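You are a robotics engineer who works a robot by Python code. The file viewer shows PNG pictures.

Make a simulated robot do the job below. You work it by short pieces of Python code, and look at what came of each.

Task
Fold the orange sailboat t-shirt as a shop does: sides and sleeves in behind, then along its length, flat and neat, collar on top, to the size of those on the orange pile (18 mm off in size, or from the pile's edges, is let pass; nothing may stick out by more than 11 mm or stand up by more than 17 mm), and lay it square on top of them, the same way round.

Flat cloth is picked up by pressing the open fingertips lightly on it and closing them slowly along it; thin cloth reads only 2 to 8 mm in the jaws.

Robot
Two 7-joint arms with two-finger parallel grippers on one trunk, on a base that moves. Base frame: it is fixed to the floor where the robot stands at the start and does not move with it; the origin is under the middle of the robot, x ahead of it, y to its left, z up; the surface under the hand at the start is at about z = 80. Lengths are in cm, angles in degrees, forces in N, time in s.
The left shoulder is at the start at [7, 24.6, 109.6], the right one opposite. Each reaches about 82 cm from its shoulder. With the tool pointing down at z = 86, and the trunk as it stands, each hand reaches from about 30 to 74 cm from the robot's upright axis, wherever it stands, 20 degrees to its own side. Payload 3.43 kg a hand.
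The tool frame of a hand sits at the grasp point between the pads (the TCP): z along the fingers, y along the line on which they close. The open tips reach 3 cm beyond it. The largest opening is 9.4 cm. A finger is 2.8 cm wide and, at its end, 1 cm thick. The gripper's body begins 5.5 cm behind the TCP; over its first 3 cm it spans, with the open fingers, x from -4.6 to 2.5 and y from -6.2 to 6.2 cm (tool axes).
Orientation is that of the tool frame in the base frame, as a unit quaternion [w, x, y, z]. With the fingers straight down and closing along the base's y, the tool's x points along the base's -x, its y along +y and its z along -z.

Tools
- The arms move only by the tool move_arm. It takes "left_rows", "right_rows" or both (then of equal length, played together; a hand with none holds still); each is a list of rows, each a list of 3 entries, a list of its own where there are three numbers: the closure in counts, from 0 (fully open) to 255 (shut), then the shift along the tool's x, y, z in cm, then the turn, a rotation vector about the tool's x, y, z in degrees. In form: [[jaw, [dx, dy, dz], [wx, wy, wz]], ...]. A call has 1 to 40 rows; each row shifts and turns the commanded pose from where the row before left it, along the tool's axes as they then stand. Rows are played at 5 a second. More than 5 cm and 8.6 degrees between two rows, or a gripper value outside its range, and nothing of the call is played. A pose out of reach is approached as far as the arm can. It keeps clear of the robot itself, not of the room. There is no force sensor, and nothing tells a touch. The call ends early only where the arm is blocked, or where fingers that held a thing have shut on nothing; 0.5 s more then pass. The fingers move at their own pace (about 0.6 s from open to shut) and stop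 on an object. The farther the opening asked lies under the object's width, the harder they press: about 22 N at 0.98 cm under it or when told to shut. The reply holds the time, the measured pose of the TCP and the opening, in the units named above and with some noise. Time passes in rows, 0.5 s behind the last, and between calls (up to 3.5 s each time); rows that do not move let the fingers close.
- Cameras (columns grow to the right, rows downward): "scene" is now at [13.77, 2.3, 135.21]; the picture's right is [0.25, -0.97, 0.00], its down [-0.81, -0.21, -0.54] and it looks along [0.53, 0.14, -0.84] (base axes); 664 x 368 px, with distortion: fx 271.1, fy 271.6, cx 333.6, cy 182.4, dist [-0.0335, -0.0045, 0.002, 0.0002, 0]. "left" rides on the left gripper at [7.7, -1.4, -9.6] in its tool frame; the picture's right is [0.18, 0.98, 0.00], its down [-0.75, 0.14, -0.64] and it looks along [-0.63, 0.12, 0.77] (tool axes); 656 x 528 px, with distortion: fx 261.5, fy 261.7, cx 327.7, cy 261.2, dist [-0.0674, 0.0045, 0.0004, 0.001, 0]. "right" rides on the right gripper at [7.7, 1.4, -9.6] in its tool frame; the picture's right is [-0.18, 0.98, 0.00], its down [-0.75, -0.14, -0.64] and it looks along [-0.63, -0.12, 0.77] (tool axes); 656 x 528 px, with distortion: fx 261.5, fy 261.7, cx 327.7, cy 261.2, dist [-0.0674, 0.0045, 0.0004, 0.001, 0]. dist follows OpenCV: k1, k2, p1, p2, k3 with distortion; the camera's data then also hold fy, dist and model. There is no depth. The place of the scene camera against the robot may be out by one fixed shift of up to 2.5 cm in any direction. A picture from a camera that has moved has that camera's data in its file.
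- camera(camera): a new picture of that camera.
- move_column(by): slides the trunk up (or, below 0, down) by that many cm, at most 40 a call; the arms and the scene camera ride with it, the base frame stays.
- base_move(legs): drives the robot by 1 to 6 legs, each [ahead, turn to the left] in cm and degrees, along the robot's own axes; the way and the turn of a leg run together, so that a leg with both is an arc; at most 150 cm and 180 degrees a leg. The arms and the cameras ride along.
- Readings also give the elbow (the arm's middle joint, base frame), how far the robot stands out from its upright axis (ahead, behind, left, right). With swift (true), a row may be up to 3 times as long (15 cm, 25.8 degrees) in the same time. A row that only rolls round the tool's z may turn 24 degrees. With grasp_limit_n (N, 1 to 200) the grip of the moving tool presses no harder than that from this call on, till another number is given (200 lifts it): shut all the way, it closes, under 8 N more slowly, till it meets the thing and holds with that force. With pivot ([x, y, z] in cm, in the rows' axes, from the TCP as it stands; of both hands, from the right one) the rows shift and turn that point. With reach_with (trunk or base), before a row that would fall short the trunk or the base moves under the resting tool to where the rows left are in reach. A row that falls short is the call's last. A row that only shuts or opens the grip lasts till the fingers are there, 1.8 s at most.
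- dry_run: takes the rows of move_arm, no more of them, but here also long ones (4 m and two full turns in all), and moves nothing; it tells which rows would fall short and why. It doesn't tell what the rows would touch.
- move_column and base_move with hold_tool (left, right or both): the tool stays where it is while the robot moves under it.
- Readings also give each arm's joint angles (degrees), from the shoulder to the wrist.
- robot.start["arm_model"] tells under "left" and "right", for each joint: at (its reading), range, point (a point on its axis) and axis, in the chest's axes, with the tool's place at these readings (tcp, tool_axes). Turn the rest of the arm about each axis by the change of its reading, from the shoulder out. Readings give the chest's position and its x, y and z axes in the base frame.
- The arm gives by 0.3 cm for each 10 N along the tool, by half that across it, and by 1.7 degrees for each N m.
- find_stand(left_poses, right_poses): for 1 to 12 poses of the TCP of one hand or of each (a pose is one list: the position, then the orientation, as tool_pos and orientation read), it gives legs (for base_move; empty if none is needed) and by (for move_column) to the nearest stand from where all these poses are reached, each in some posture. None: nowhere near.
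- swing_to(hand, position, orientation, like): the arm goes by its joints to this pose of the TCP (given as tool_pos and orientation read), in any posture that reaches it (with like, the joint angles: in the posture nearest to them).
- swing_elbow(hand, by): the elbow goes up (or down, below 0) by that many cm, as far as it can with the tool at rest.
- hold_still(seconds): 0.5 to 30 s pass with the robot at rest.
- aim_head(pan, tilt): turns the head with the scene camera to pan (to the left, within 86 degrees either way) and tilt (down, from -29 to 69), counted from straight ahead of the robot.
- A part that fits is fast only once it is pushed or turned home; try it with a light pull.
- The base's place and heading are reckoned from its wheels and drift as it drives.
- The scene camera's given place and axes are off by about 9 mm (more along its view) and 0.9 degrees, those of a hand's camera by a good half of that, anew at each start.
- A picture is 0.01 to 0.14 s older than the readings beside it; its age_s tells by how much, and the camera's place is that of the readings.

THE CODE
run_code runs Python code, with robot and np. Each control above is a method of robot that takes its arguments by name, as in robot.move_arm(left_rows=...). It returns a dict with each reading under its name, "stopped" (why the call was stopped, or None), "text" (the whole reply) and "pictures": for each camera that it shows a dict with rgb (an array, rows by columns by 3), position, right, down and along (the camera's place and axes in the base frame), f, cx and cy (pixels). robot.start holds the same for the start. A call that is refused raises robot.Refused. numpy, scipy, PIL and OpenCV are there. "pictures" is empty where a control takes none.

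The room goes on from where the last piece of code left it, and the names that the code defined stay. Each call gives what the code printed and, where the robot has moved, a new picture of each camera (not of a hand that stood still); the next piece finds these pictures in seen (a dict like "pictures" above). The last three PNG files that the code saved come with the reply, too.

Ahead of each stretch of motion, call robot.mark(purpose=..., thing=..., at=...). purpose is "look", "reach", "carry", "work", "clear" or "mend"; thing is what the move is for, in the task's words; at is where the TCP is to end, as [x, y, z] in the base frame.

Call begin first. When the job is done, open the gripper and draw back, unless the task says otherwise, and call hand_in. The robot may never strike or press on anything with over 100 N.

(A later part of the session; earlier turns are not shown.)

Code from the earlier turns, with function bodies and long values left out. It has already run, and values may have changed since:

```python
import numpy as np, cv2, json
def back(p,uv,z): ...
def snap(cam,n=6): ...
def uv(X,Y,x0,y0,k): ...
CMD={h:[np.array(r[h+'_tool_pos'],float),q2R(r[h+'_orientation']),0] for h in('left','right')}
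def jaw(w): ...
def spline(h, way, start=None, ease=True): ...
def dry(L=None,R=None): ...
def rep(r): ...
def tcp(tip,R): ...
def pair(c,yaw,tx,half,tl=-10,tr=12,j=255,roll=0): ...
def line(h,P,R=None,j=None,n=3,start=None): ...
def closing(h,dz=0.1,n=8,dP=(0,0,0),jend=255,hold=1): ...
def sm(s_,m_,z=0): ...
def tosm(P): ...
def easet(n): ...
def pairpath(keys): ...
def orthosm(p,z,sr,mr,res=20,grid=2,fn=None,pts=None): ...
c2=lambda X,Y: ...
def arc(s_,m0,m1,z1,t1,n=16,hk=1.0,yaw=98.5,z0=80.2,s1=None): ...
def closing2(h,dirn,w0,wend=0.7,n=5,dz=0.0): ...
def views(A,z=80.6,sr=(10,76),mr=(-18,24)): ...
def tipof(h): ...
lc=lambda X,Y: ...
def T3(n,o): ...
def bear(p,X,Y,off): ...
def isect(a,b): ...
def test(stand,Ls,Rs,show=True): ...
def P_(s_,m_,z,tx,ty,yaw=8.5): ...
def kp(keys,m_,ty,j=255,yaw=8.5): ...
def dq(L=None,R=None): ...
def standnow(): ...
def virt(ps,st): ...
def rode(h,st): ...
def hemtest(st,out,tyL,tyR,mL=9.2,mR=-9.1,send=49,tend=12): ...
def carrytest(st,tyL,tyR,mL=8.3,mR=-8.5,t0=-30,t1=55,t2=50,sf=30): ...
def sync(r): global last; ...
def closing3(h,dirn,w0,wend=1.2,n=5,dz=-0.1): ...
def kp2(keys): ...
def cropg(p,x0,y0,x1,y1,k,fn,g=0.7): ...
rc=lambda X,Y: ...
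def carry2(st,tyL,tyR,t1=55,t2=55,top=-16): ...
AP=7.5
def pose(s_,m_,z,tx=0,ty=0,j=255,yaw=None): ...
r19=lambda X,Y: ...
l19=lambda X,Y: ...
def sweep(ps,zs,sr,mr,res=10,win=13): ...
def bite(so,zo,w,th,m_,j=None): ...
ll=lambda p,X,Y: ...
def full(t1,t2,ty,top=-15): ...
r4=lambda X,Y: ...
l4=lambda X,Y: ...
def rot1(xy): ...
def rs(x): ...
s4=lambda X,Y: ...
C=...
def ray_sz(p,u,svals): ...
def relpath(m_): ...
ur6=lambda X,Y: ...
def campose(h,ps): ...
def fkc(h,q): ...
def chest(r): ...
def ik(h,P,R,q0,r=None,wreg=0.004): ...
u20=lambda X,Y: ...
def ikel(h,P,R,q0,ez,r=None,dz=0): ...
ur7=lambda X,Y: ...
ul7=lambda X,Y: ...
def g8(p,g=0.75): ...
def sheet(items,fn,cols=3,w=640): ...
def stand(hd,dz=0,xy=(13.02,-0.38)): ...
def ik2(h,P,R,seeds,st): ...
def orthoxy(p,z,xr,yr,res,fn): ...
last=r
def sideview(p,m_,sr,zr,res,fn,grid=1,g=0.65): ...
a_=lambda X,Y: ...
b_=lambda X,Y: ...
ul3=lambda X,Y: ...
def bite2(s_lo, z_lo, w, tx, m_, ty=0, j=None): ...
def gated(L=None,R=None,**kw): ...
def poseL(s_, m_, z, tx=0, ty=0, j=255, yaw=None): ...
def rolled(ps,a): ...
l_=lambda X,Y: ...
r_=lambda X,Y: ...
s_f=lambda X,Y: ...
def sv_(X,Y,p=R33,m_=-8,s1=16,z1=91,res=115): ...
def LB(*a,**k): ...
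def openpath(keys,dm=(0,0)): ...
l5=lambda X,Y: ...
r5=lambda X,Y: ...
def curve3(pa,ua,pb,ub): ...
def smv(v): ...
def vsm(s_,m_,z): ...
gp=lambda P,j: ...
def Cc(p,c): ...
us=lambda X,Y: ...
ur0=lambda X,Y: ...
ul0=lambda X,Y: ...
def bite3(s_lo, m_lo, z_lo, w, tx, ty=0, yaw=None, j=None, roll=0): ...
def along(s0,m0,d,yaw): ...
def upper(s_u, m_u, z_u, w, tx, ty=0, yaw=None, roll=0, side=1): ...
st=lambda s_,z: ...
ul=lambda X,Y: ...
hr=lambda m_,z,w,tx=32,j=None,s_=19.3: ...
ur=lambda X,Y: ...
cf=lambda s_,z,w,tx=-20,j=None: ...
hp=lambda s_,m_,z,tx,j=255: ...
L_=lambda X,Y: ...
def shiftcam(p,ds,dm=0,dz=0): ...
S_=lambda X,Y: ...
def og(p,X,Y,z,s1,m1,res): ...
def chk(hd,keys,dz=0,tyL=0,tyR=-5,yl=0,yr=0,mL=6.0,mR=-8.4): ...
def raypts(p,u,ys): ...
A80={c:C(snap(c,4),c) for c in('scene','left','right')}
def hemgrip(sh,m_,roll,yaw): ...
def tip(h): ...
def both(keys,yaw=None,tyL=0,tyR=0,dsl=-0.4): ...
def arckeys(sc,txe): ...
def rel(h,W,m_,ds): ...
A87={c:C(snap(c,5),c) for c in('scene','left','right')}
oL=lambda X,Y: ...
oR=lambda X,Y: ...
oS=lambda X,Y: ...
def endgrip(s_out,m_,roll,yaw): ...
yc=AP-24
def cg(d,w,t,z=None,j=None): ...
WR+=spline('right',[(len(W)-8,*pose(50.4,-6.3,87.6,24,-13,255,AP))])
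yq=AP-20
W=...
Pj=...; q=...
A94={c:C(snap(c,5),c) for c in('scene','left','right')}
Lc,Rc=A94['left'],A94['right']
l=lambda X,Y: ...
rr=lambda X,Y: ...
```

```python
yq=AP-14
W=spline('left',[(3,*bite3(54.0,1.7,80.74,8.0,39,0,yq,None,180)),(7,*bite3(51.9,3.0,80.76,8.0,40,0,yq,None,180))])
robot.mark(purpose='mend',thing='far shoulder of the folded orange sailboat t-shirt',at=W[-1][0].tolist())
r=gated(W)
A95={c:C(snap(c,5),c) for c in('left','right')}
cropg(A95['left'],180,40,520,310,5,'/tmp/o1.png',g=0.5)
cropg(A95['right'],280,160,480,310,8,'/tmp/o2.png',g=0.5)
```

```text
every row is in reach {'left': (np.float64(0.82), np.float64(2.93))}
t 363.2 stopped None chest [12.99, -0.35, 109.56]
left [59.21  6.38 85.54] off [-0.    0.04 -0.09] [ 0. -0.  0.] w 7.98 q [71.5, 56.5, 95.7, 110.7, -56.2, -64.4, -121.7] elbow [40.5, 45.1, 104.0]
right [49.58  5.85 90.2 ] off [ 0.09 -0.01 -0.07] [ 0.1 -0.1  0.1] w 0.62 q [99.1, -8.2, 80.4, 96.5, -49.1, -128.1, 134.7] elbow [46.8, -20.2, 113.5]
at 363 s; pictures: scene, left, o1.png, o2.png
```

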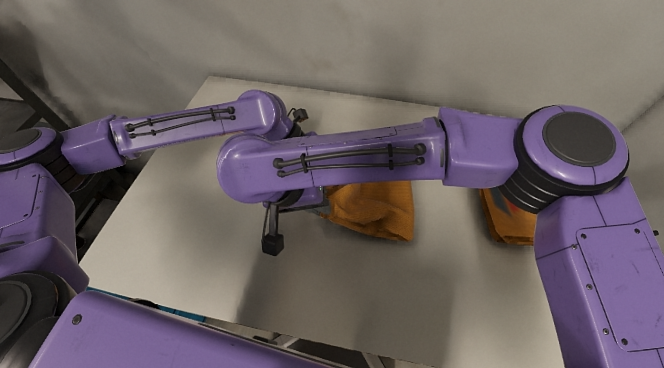

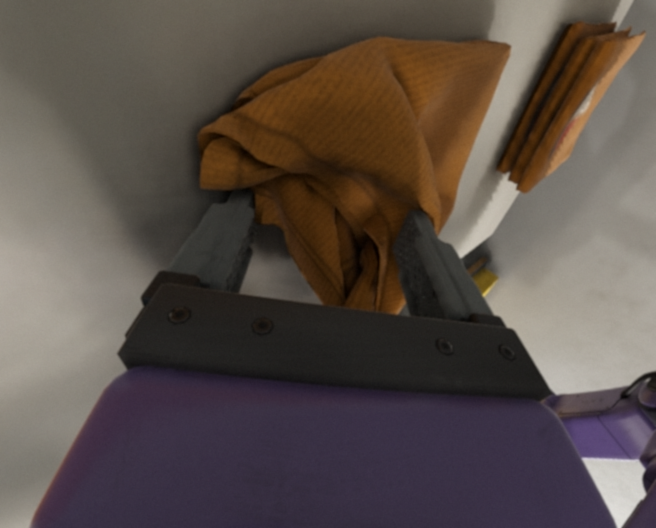

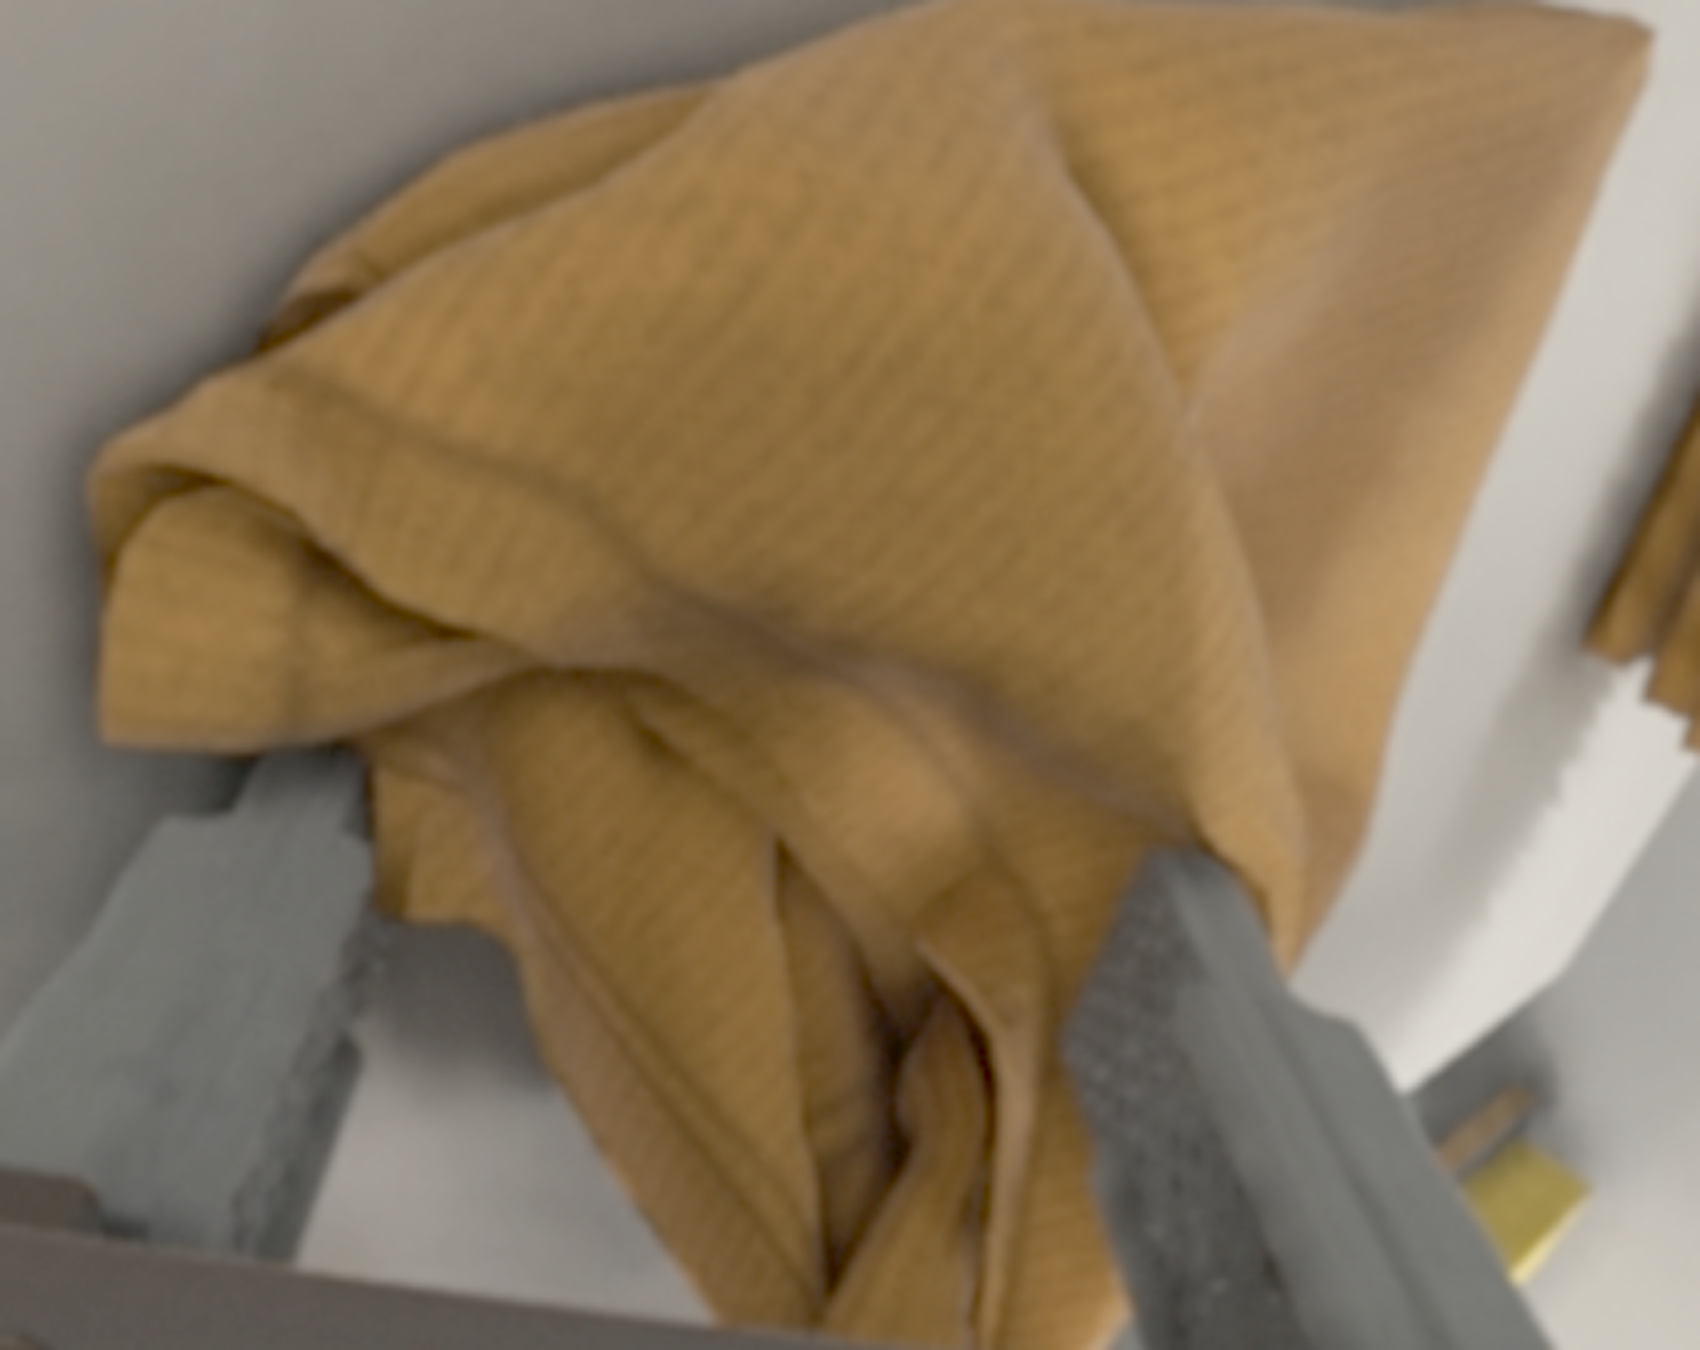

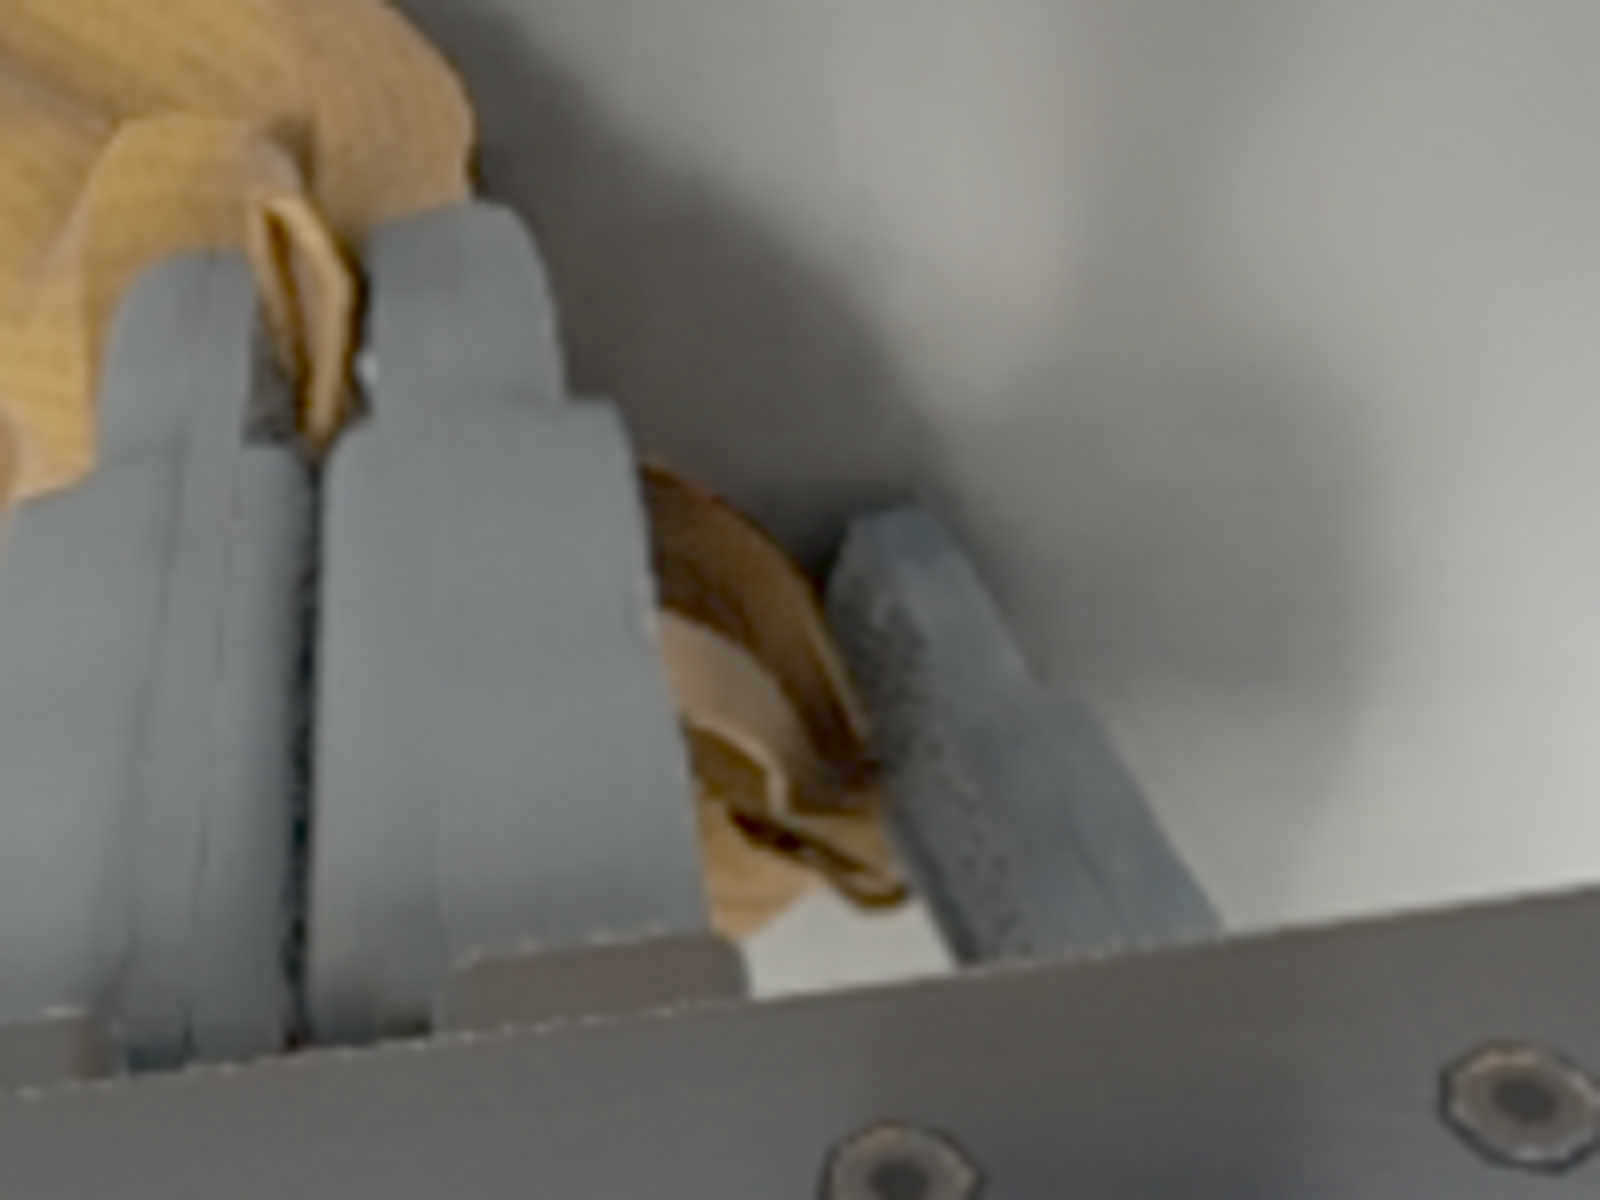

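```python
import inspect
B0={c:C(snap(c),c) for c in('scene','left','right')}
B0['scene']=shiftcam(B0['scene'],-0.95)
cropg(B0['left'],0,0,656,528,2,'l.png')
cropg(B0['right'],0,0,656,528,2,'r.png')
cropg(B0['scene'],150,40,500,300,4,'s.png')
print(tip('left'),tip('right'))
```

```text
(np.float64(48.93), np.float64(2.26), np.float64(83.33)) (np.float64(50.4), np.float64(-6.3), np.float64(87.6))
at 363 s; pictures: l.png, r.png, s.png
```

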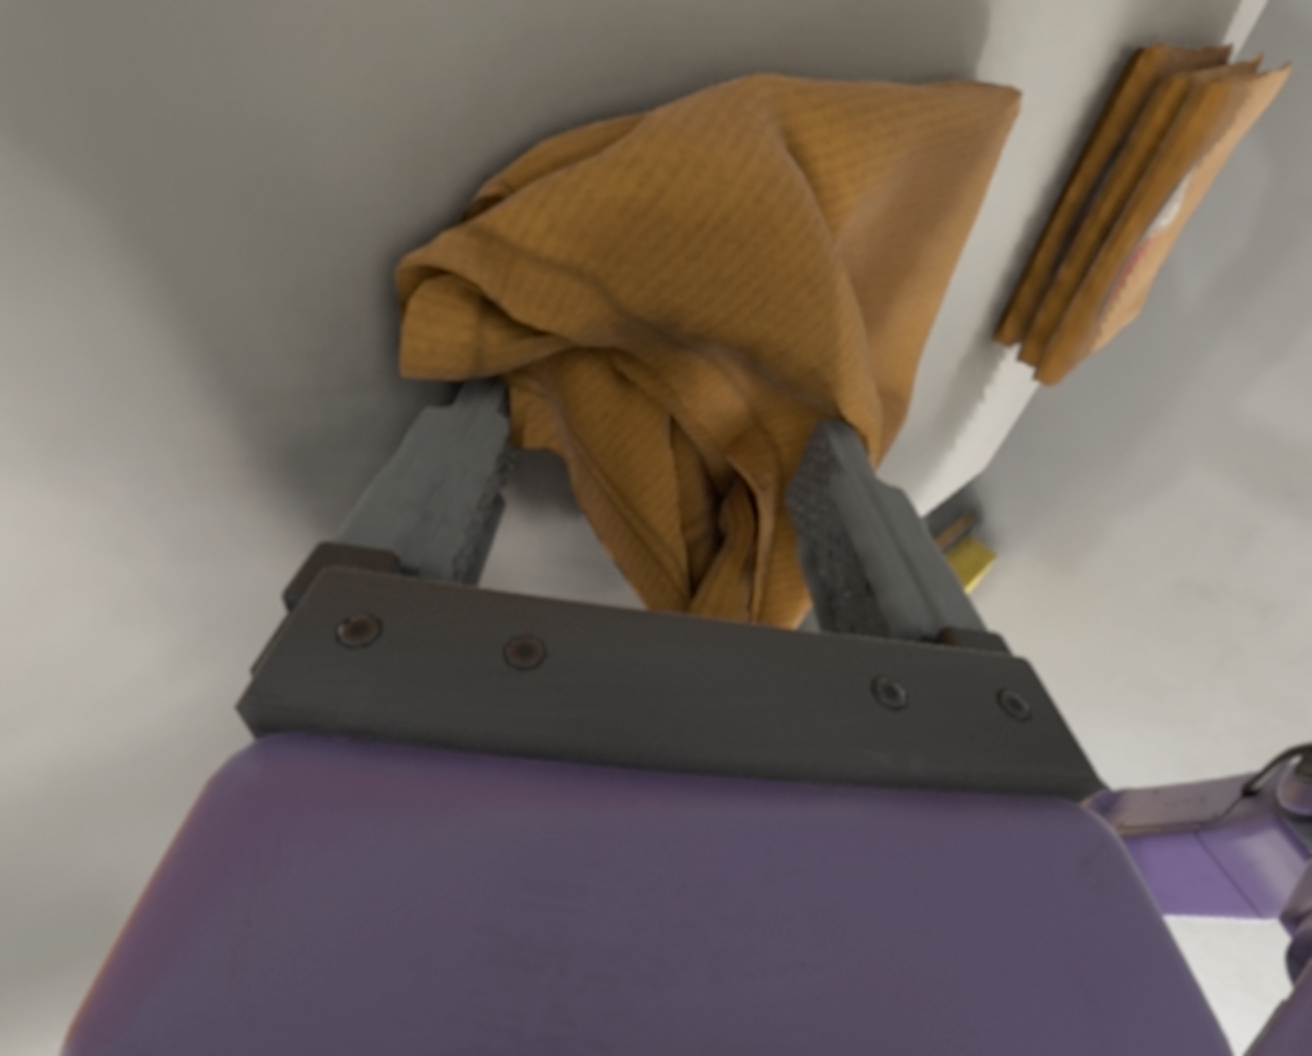

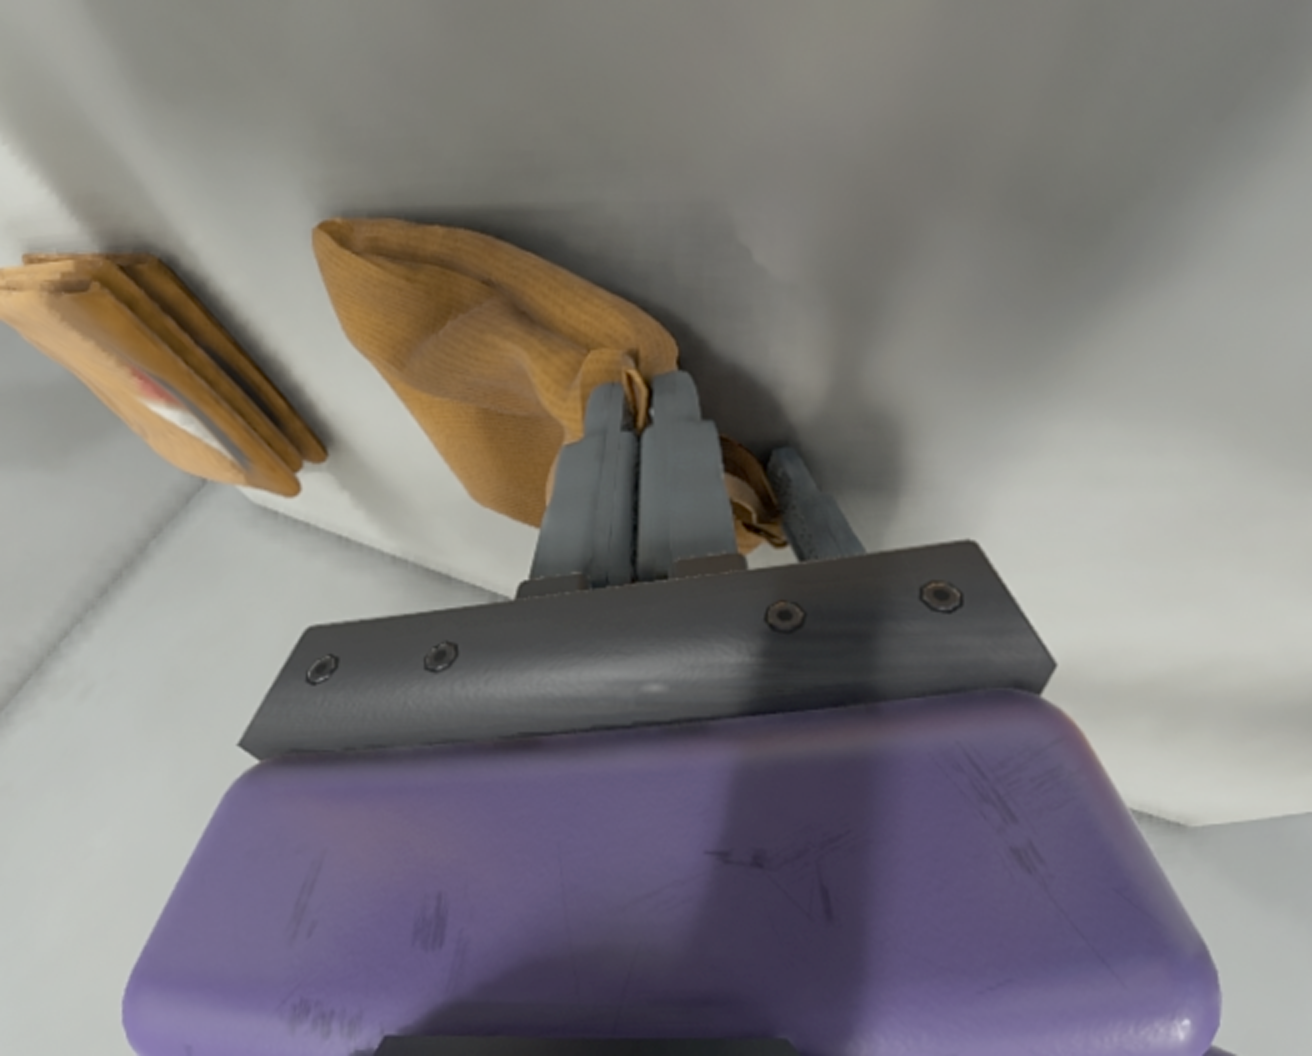

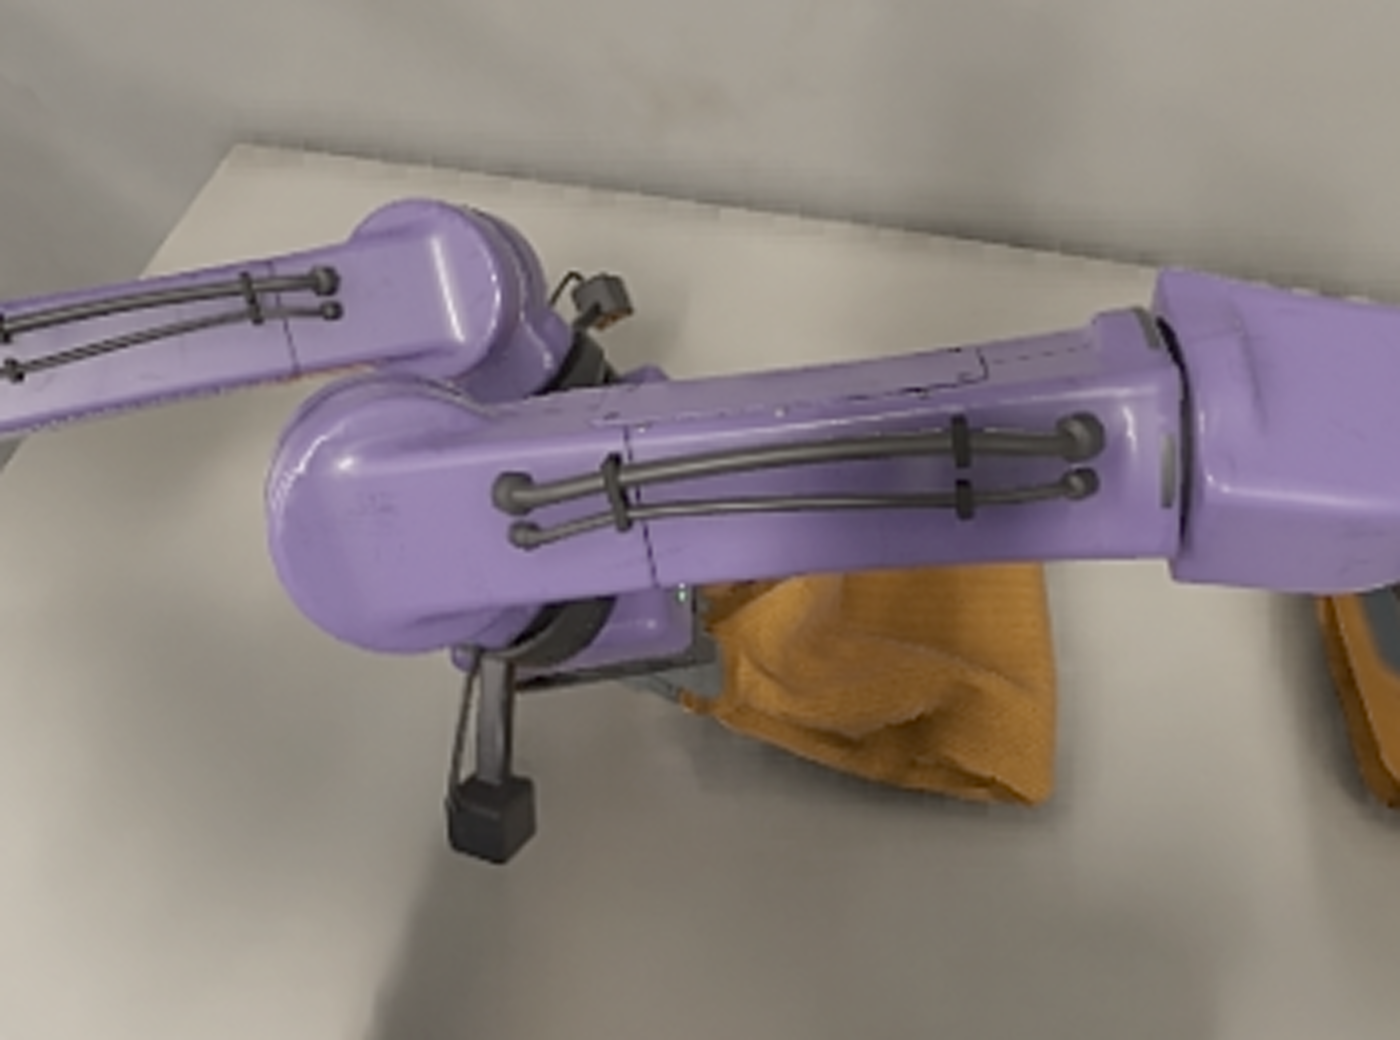

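```python
cropg(B0['left'],180,100,460,330,6,'l.png',0.6)
cropg(B0['right'],280,160,450,300,8,'r.png',0.5)
print(last['left_joints'] if 'left_joints' in last else [k for k in last.keys()])
```

```text
['stopped', 'text', 'time', 'left_tool_pos', 'left_orientation', 'left_width', 'left_joint angles', 'left_elbow', 'right_tool_pos', 'right_orientation', 'right_width', 'right_joint angles', 'right_elbow', "left joints allow a turn about the tool's z of", 'trunk travel left (down, up)', 'robot x, y, heading', 'stands out', 'chest position', 'chest axes', 'head pan, tilt', 'pictures']
at 363 s; pictures: l.png, r.png
```

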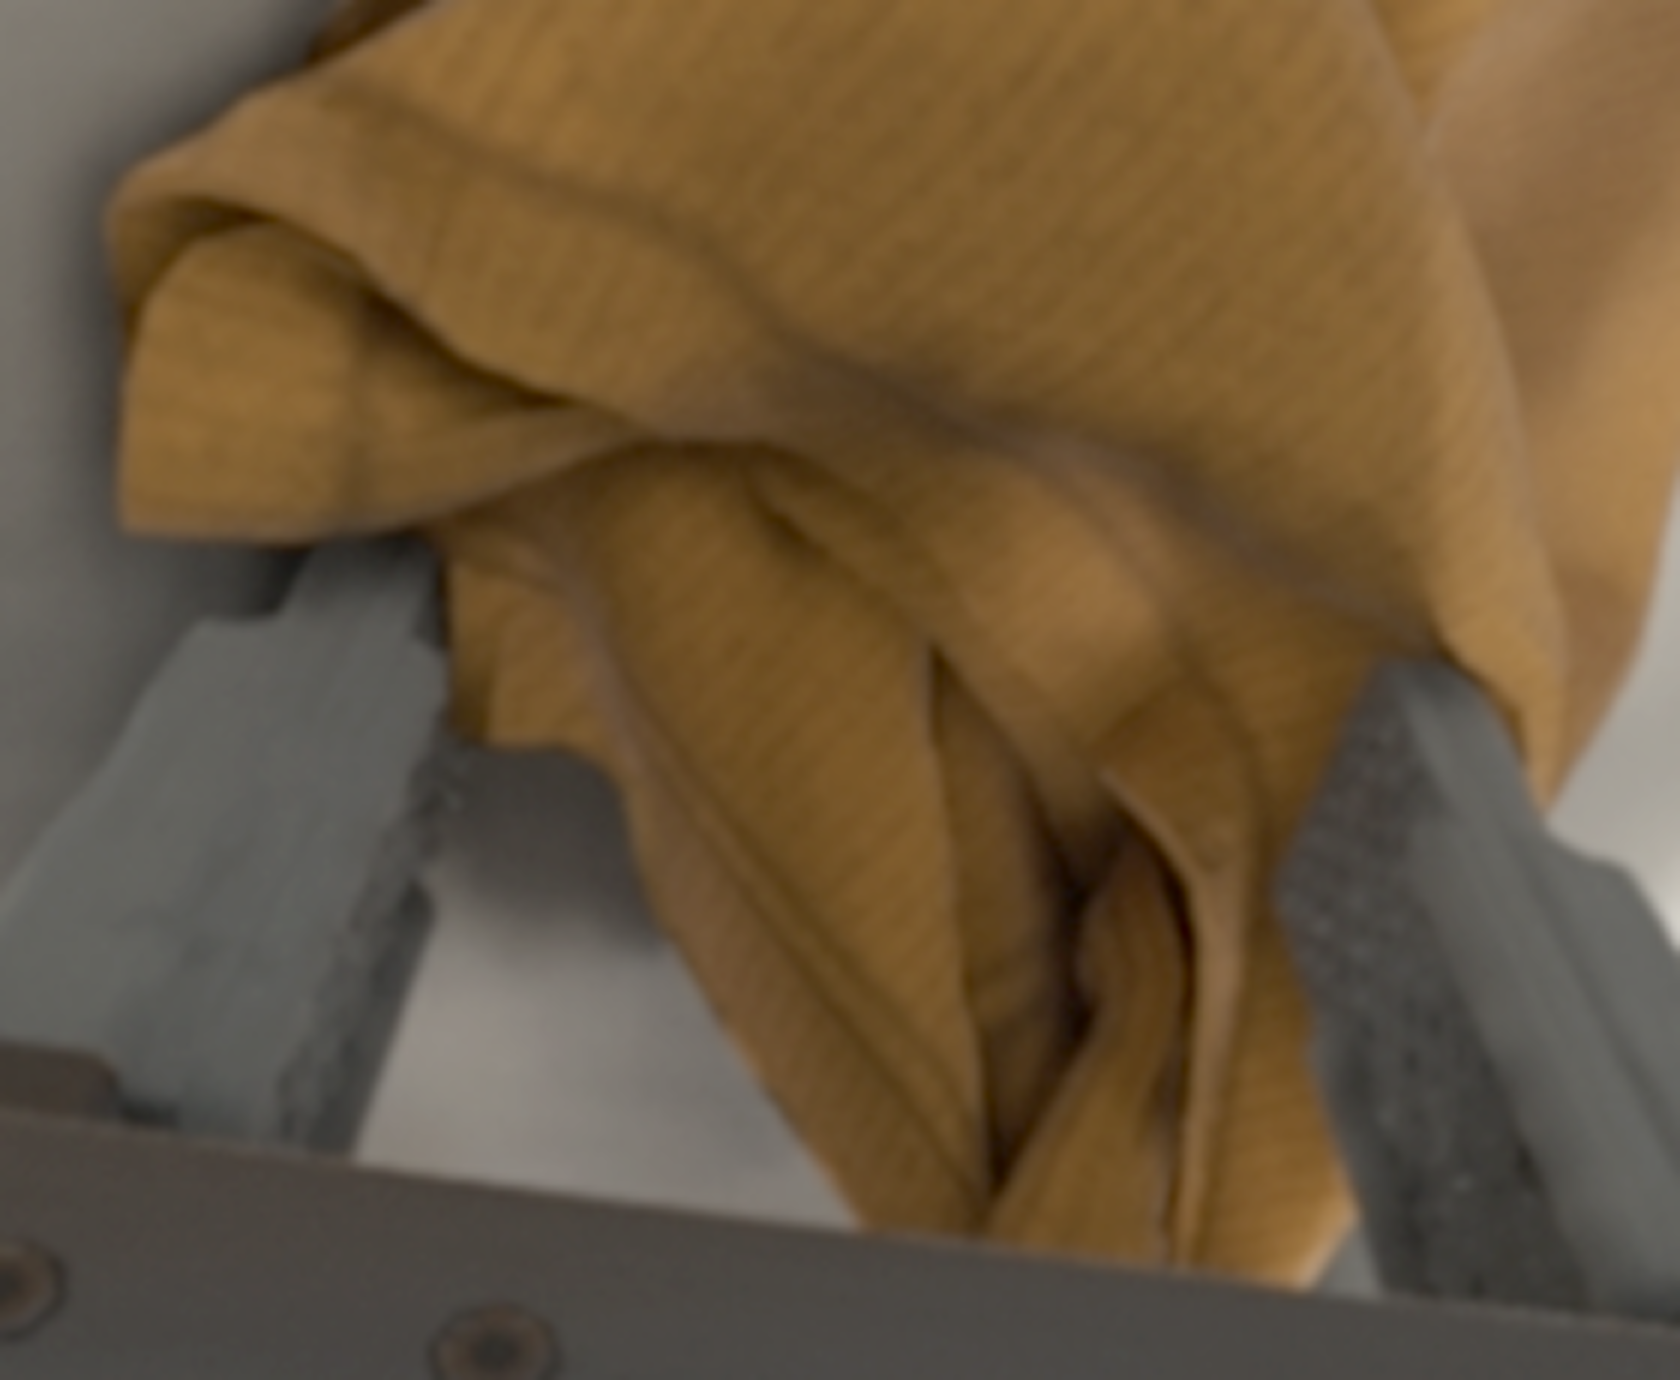

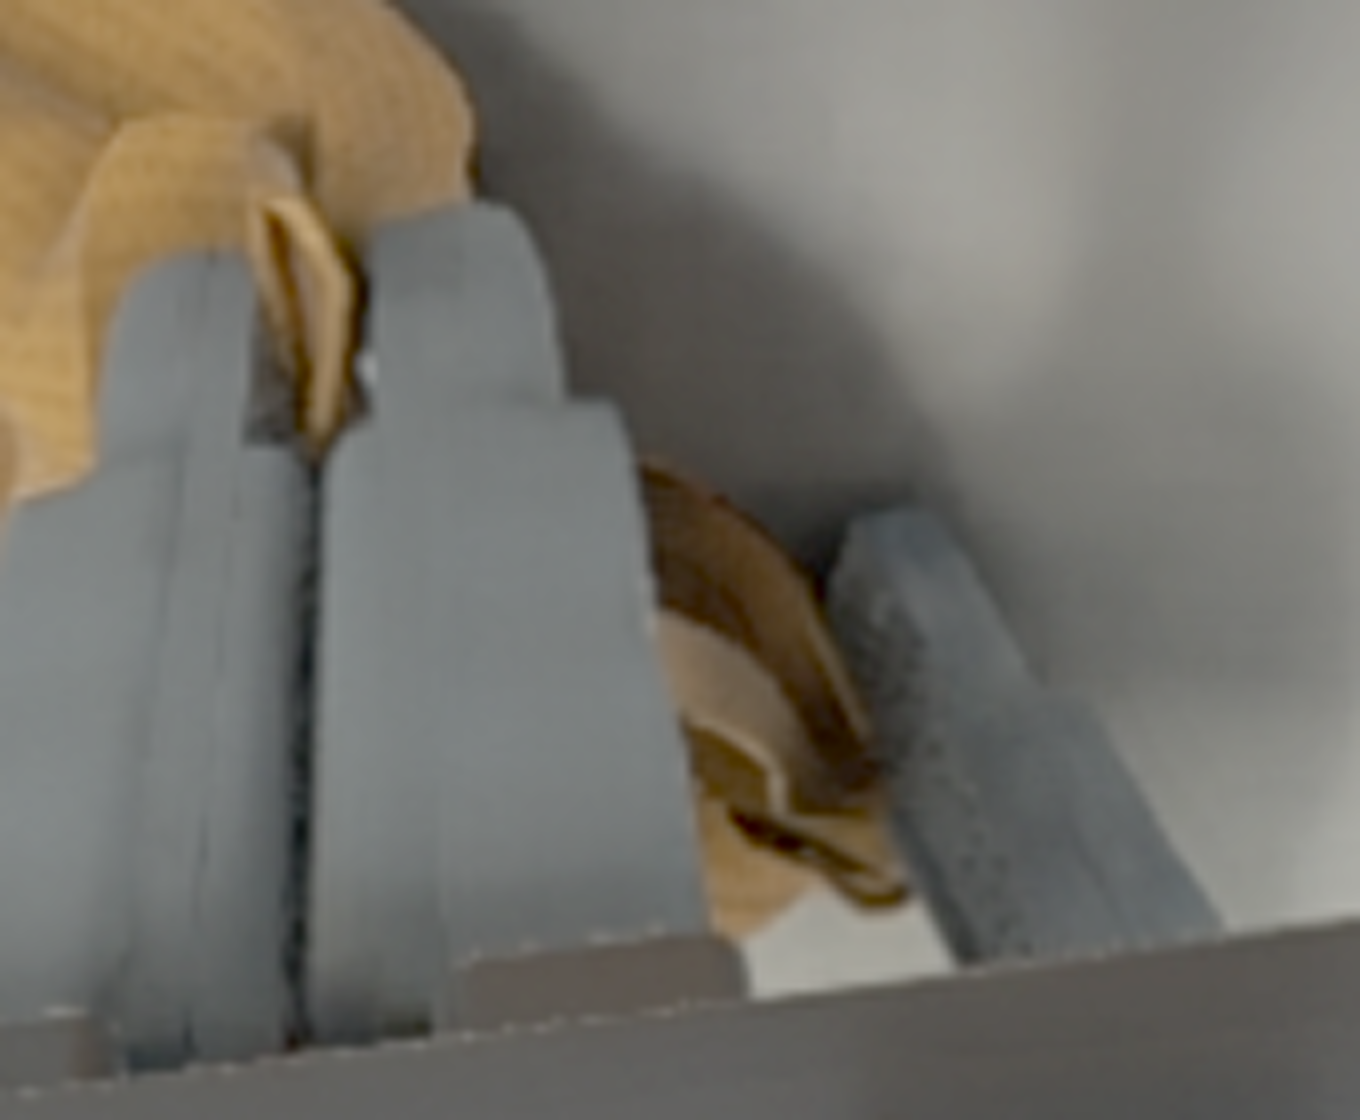

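```python
ks=[k for k in globals() if k[0]=='A' and k[1:].isdigit()]
ks.sort(key=lambda k:int(k[1:]))
for k in ks[-30:]:
    v=globals()[k]
    if isinstance(v,dict):
        print(k,[ (c, tuple(tosm(v[c]['position']).round(0)), round(float(v[c]['position'][2]))) for c in v if isinstance(v[c],dict)] if 'rgb' not in v else 'single')
```

```text
A66 [('scene', (np.float64(49.0), np.float64(-31.0)), 134), ('left', (np.float64(48.0), np.float64(3.0)), 94)]
A67 [('scene', (np.float64(49.0), np.float64(-31.0)), 134), ('left', (np.float64(62.0), np.float64(5.0)), 102)]
A68 [('scene', (np.float64(49.0), np.float64(-31.0)), 134), ('left', (np.float64(56.0), np.float64(1.0)), 98)]
A69 [('scene', (np.float64(49.0), np.float64(-31.0)), 134), ('left', (np.float64(59.0), np.float64(-1.0)), 95)]
A70 [('scene', (np.float64(49.0), np.float64(-31.0)), 134), ('left', (np.float64(60.0), np.float64(2.0)), 106), ('right', (np.float64(22.0), np.float64(-17.0)), 101)]
A71 [('scene', (np.float64(49.0), np.float64(-31.0)), 134), ('left', (np.float64(60.0), np.float64(6.0)), 107)]
A72 [('scene', (np.float64(49.0), np.float64(-31.0)), 134), ('left', (np.float64(60.0), np.float64(14.0)), 108), ('right', (np.float64(22.0), np.float64(-17.0)), 101)]
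A73 [('scene', (np.float64(49.0), np.float64(-31.0)), 134), ('left', (np.float64(62.0), np.float64(20.0)), 102), ('right', (np.float64(22.0), np.float64(-17.0)), 101)]
A74 [('scene', (np.float64(49.0), np.float64(-31.0)), 134), ('left', (np.float64(62.0), np.float64(15.0)), 100)]
A75 [('scene', (np.float64(49.0), np.float64(-31.0)), 134), ('left', (np.float64(62.0), np.float64(1.0)), 97), ('right', (np.float64(22.0), np.float64(-17.0)), 101)]
A76 [('scene', (np.float64(49.0), np.float64(-31.0)), 134), ('left', (np.float64(64.0), np.float64(0.0)), 92), ('right', (np.float64(24.0), np.float64(-2.0)), 94)]
A77 [('scene', (np.float64(49.0), np.float64(-31.0)), 134), ('left', (np.float64(63.0), np.float64(-0.0)), 92), ('right', (np.float64(20.0), np.float64(-6.0)), 98)]
A78 [('scene', (np.float64(49.0), np.float64(-31.0)), 134), ('left', (np.float64(49.0), np.float64(14.0)), 106), ('right', (np.float64(23.0), np.float64(-16.0)), 100)]
A79 [('scene', (np.float64(49.0), np.float64(-31.0)), 134), ('left', (np.float64(75.0), np.float64(7.0)), 93), ('right', (np.float64(23.0), np.float64(-16.0)), 100)]
A80 [('scene', (np.float64(49.0), np.float64(-31.0)), 134), ('left', (np.float64(71.0), np.float64(8.0)), 93), ('right', (np.float64(23.0), np.float64(-16.0)), 100)]
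A81 [('scene', (np.float64(49.0), np.float64(-31.0)), 134), ('left', (np.float64(29.0), np.float64(13.0)), 98), ('right', (np.float64(30.0), np.float64(-17.0)), 98)]
A82 [('left', (np.float64(29.0), np.float64(13.0)), 93), ('right', (np.float64(29.0), np.float64(-16.0)), 94)]
A83 [('scene', (np.float64(49.0), np.float64(-31.0)), 134), ('left', (np.float64(29.0), np.float64(13.0)), 98), ('right', (np.float64(29.0), np.float64(-16.0)), 99)]
A84 [('scene', (np.float64(49.0), np.float64(-31.0)), 134), ('left', (np.float64(30.0), np.float64(14.0)), 119), ('right', (np.float64(30.0), np.float64(-16.0)), 119)]
A85 [('scene', (np.float64(49.0), np.float64(-31.0)), 134), ('left', (np.float64(55.0), np.float64(15.0)), 97), ('right', (np.float64(55.0), np.float64(-15.0)), 97)]
A86 [('scene', (np.float64(49.0), np.float64(-31.0)), 134), ('left', (np.float64(59.0), np.float64(15.0)), 92), ('right', (np.float64(59.0), np.float64(-15.0)), 92)]
A87 [('scene', (np.float64(49.0), np.float64(-31.0)), 134), ('left', (np.float64(55.0), np.float64(15.0)), 100), ('right', (np.float64(55.0), np.float64(-15.0)), 100)]
A88 [('scene', (np.float64(49.0), np.float64(-31.0)), 134), ('left', (np.float64(58.0), np.float64(15.0)), 91), ('right', (np.float64(59.0), np.float64(-14.0)), 92)]
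A89 [('scene', (np.float64(49.0), np.float64(-31.0)), 134), ('left', (np.float64(57.0), np.float64(15.0)), 95), ('right', (np.float64(58.0), np.float64(-14.0)), 96)]
A90 [('scene', (np.float64(49.0), np.float64(-31.0)), 134), ('left', (np.float64(55.0), np.float64(15.0)), 96), ('right', (np.float64(58.0), np.float64(-14.0)), 96)]
A91 [('scene', (np.float64(49.0), np.float64(-31.0)), 134), ('left', (np.float64(54.0), np.float64(14.0)), 97), ('right', (np.float64(58.0), np.float64(-14.0)), 96)]
A92 [('left', (np.float64(51.0), np.float64(16.0)), 93)]
A93 [('scene', (np.float64(49.0), np.float64(-31.0)), 134), ('left', (np.float64(52.0), np.float64(16.0)), 96), ('right', (np.float64(58.0), np.float64(-14.0)), 96)]
A94 [('scene', (np.float64(49.0), np.float64(-31.0)), 134), ('left', (np.float64(59.0), np.float64(11.0)), 92), ('right', (np.float64(56.0), np.float64(-16.0)), 97)]
A95 [('left', (np.float64(56.0), np.float64(11.0)), 92), ('right', (np.float64(56.0), np.float64(-16.0)), 97)]
at 363 s; pictures: none, as the robot has not moved
```

```python
cropg(A80['left'],0,0,656,400,2,'a80.png',0.7)
cropg(A94['left'],160,60,480,330,5,'a94.png',0.6)
cropg(A87['scene'],280,100,460,260,7,'a87.png',0.7)
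```

```text
at 363 s; pictures: a80.png, a94.png, a87.png
```

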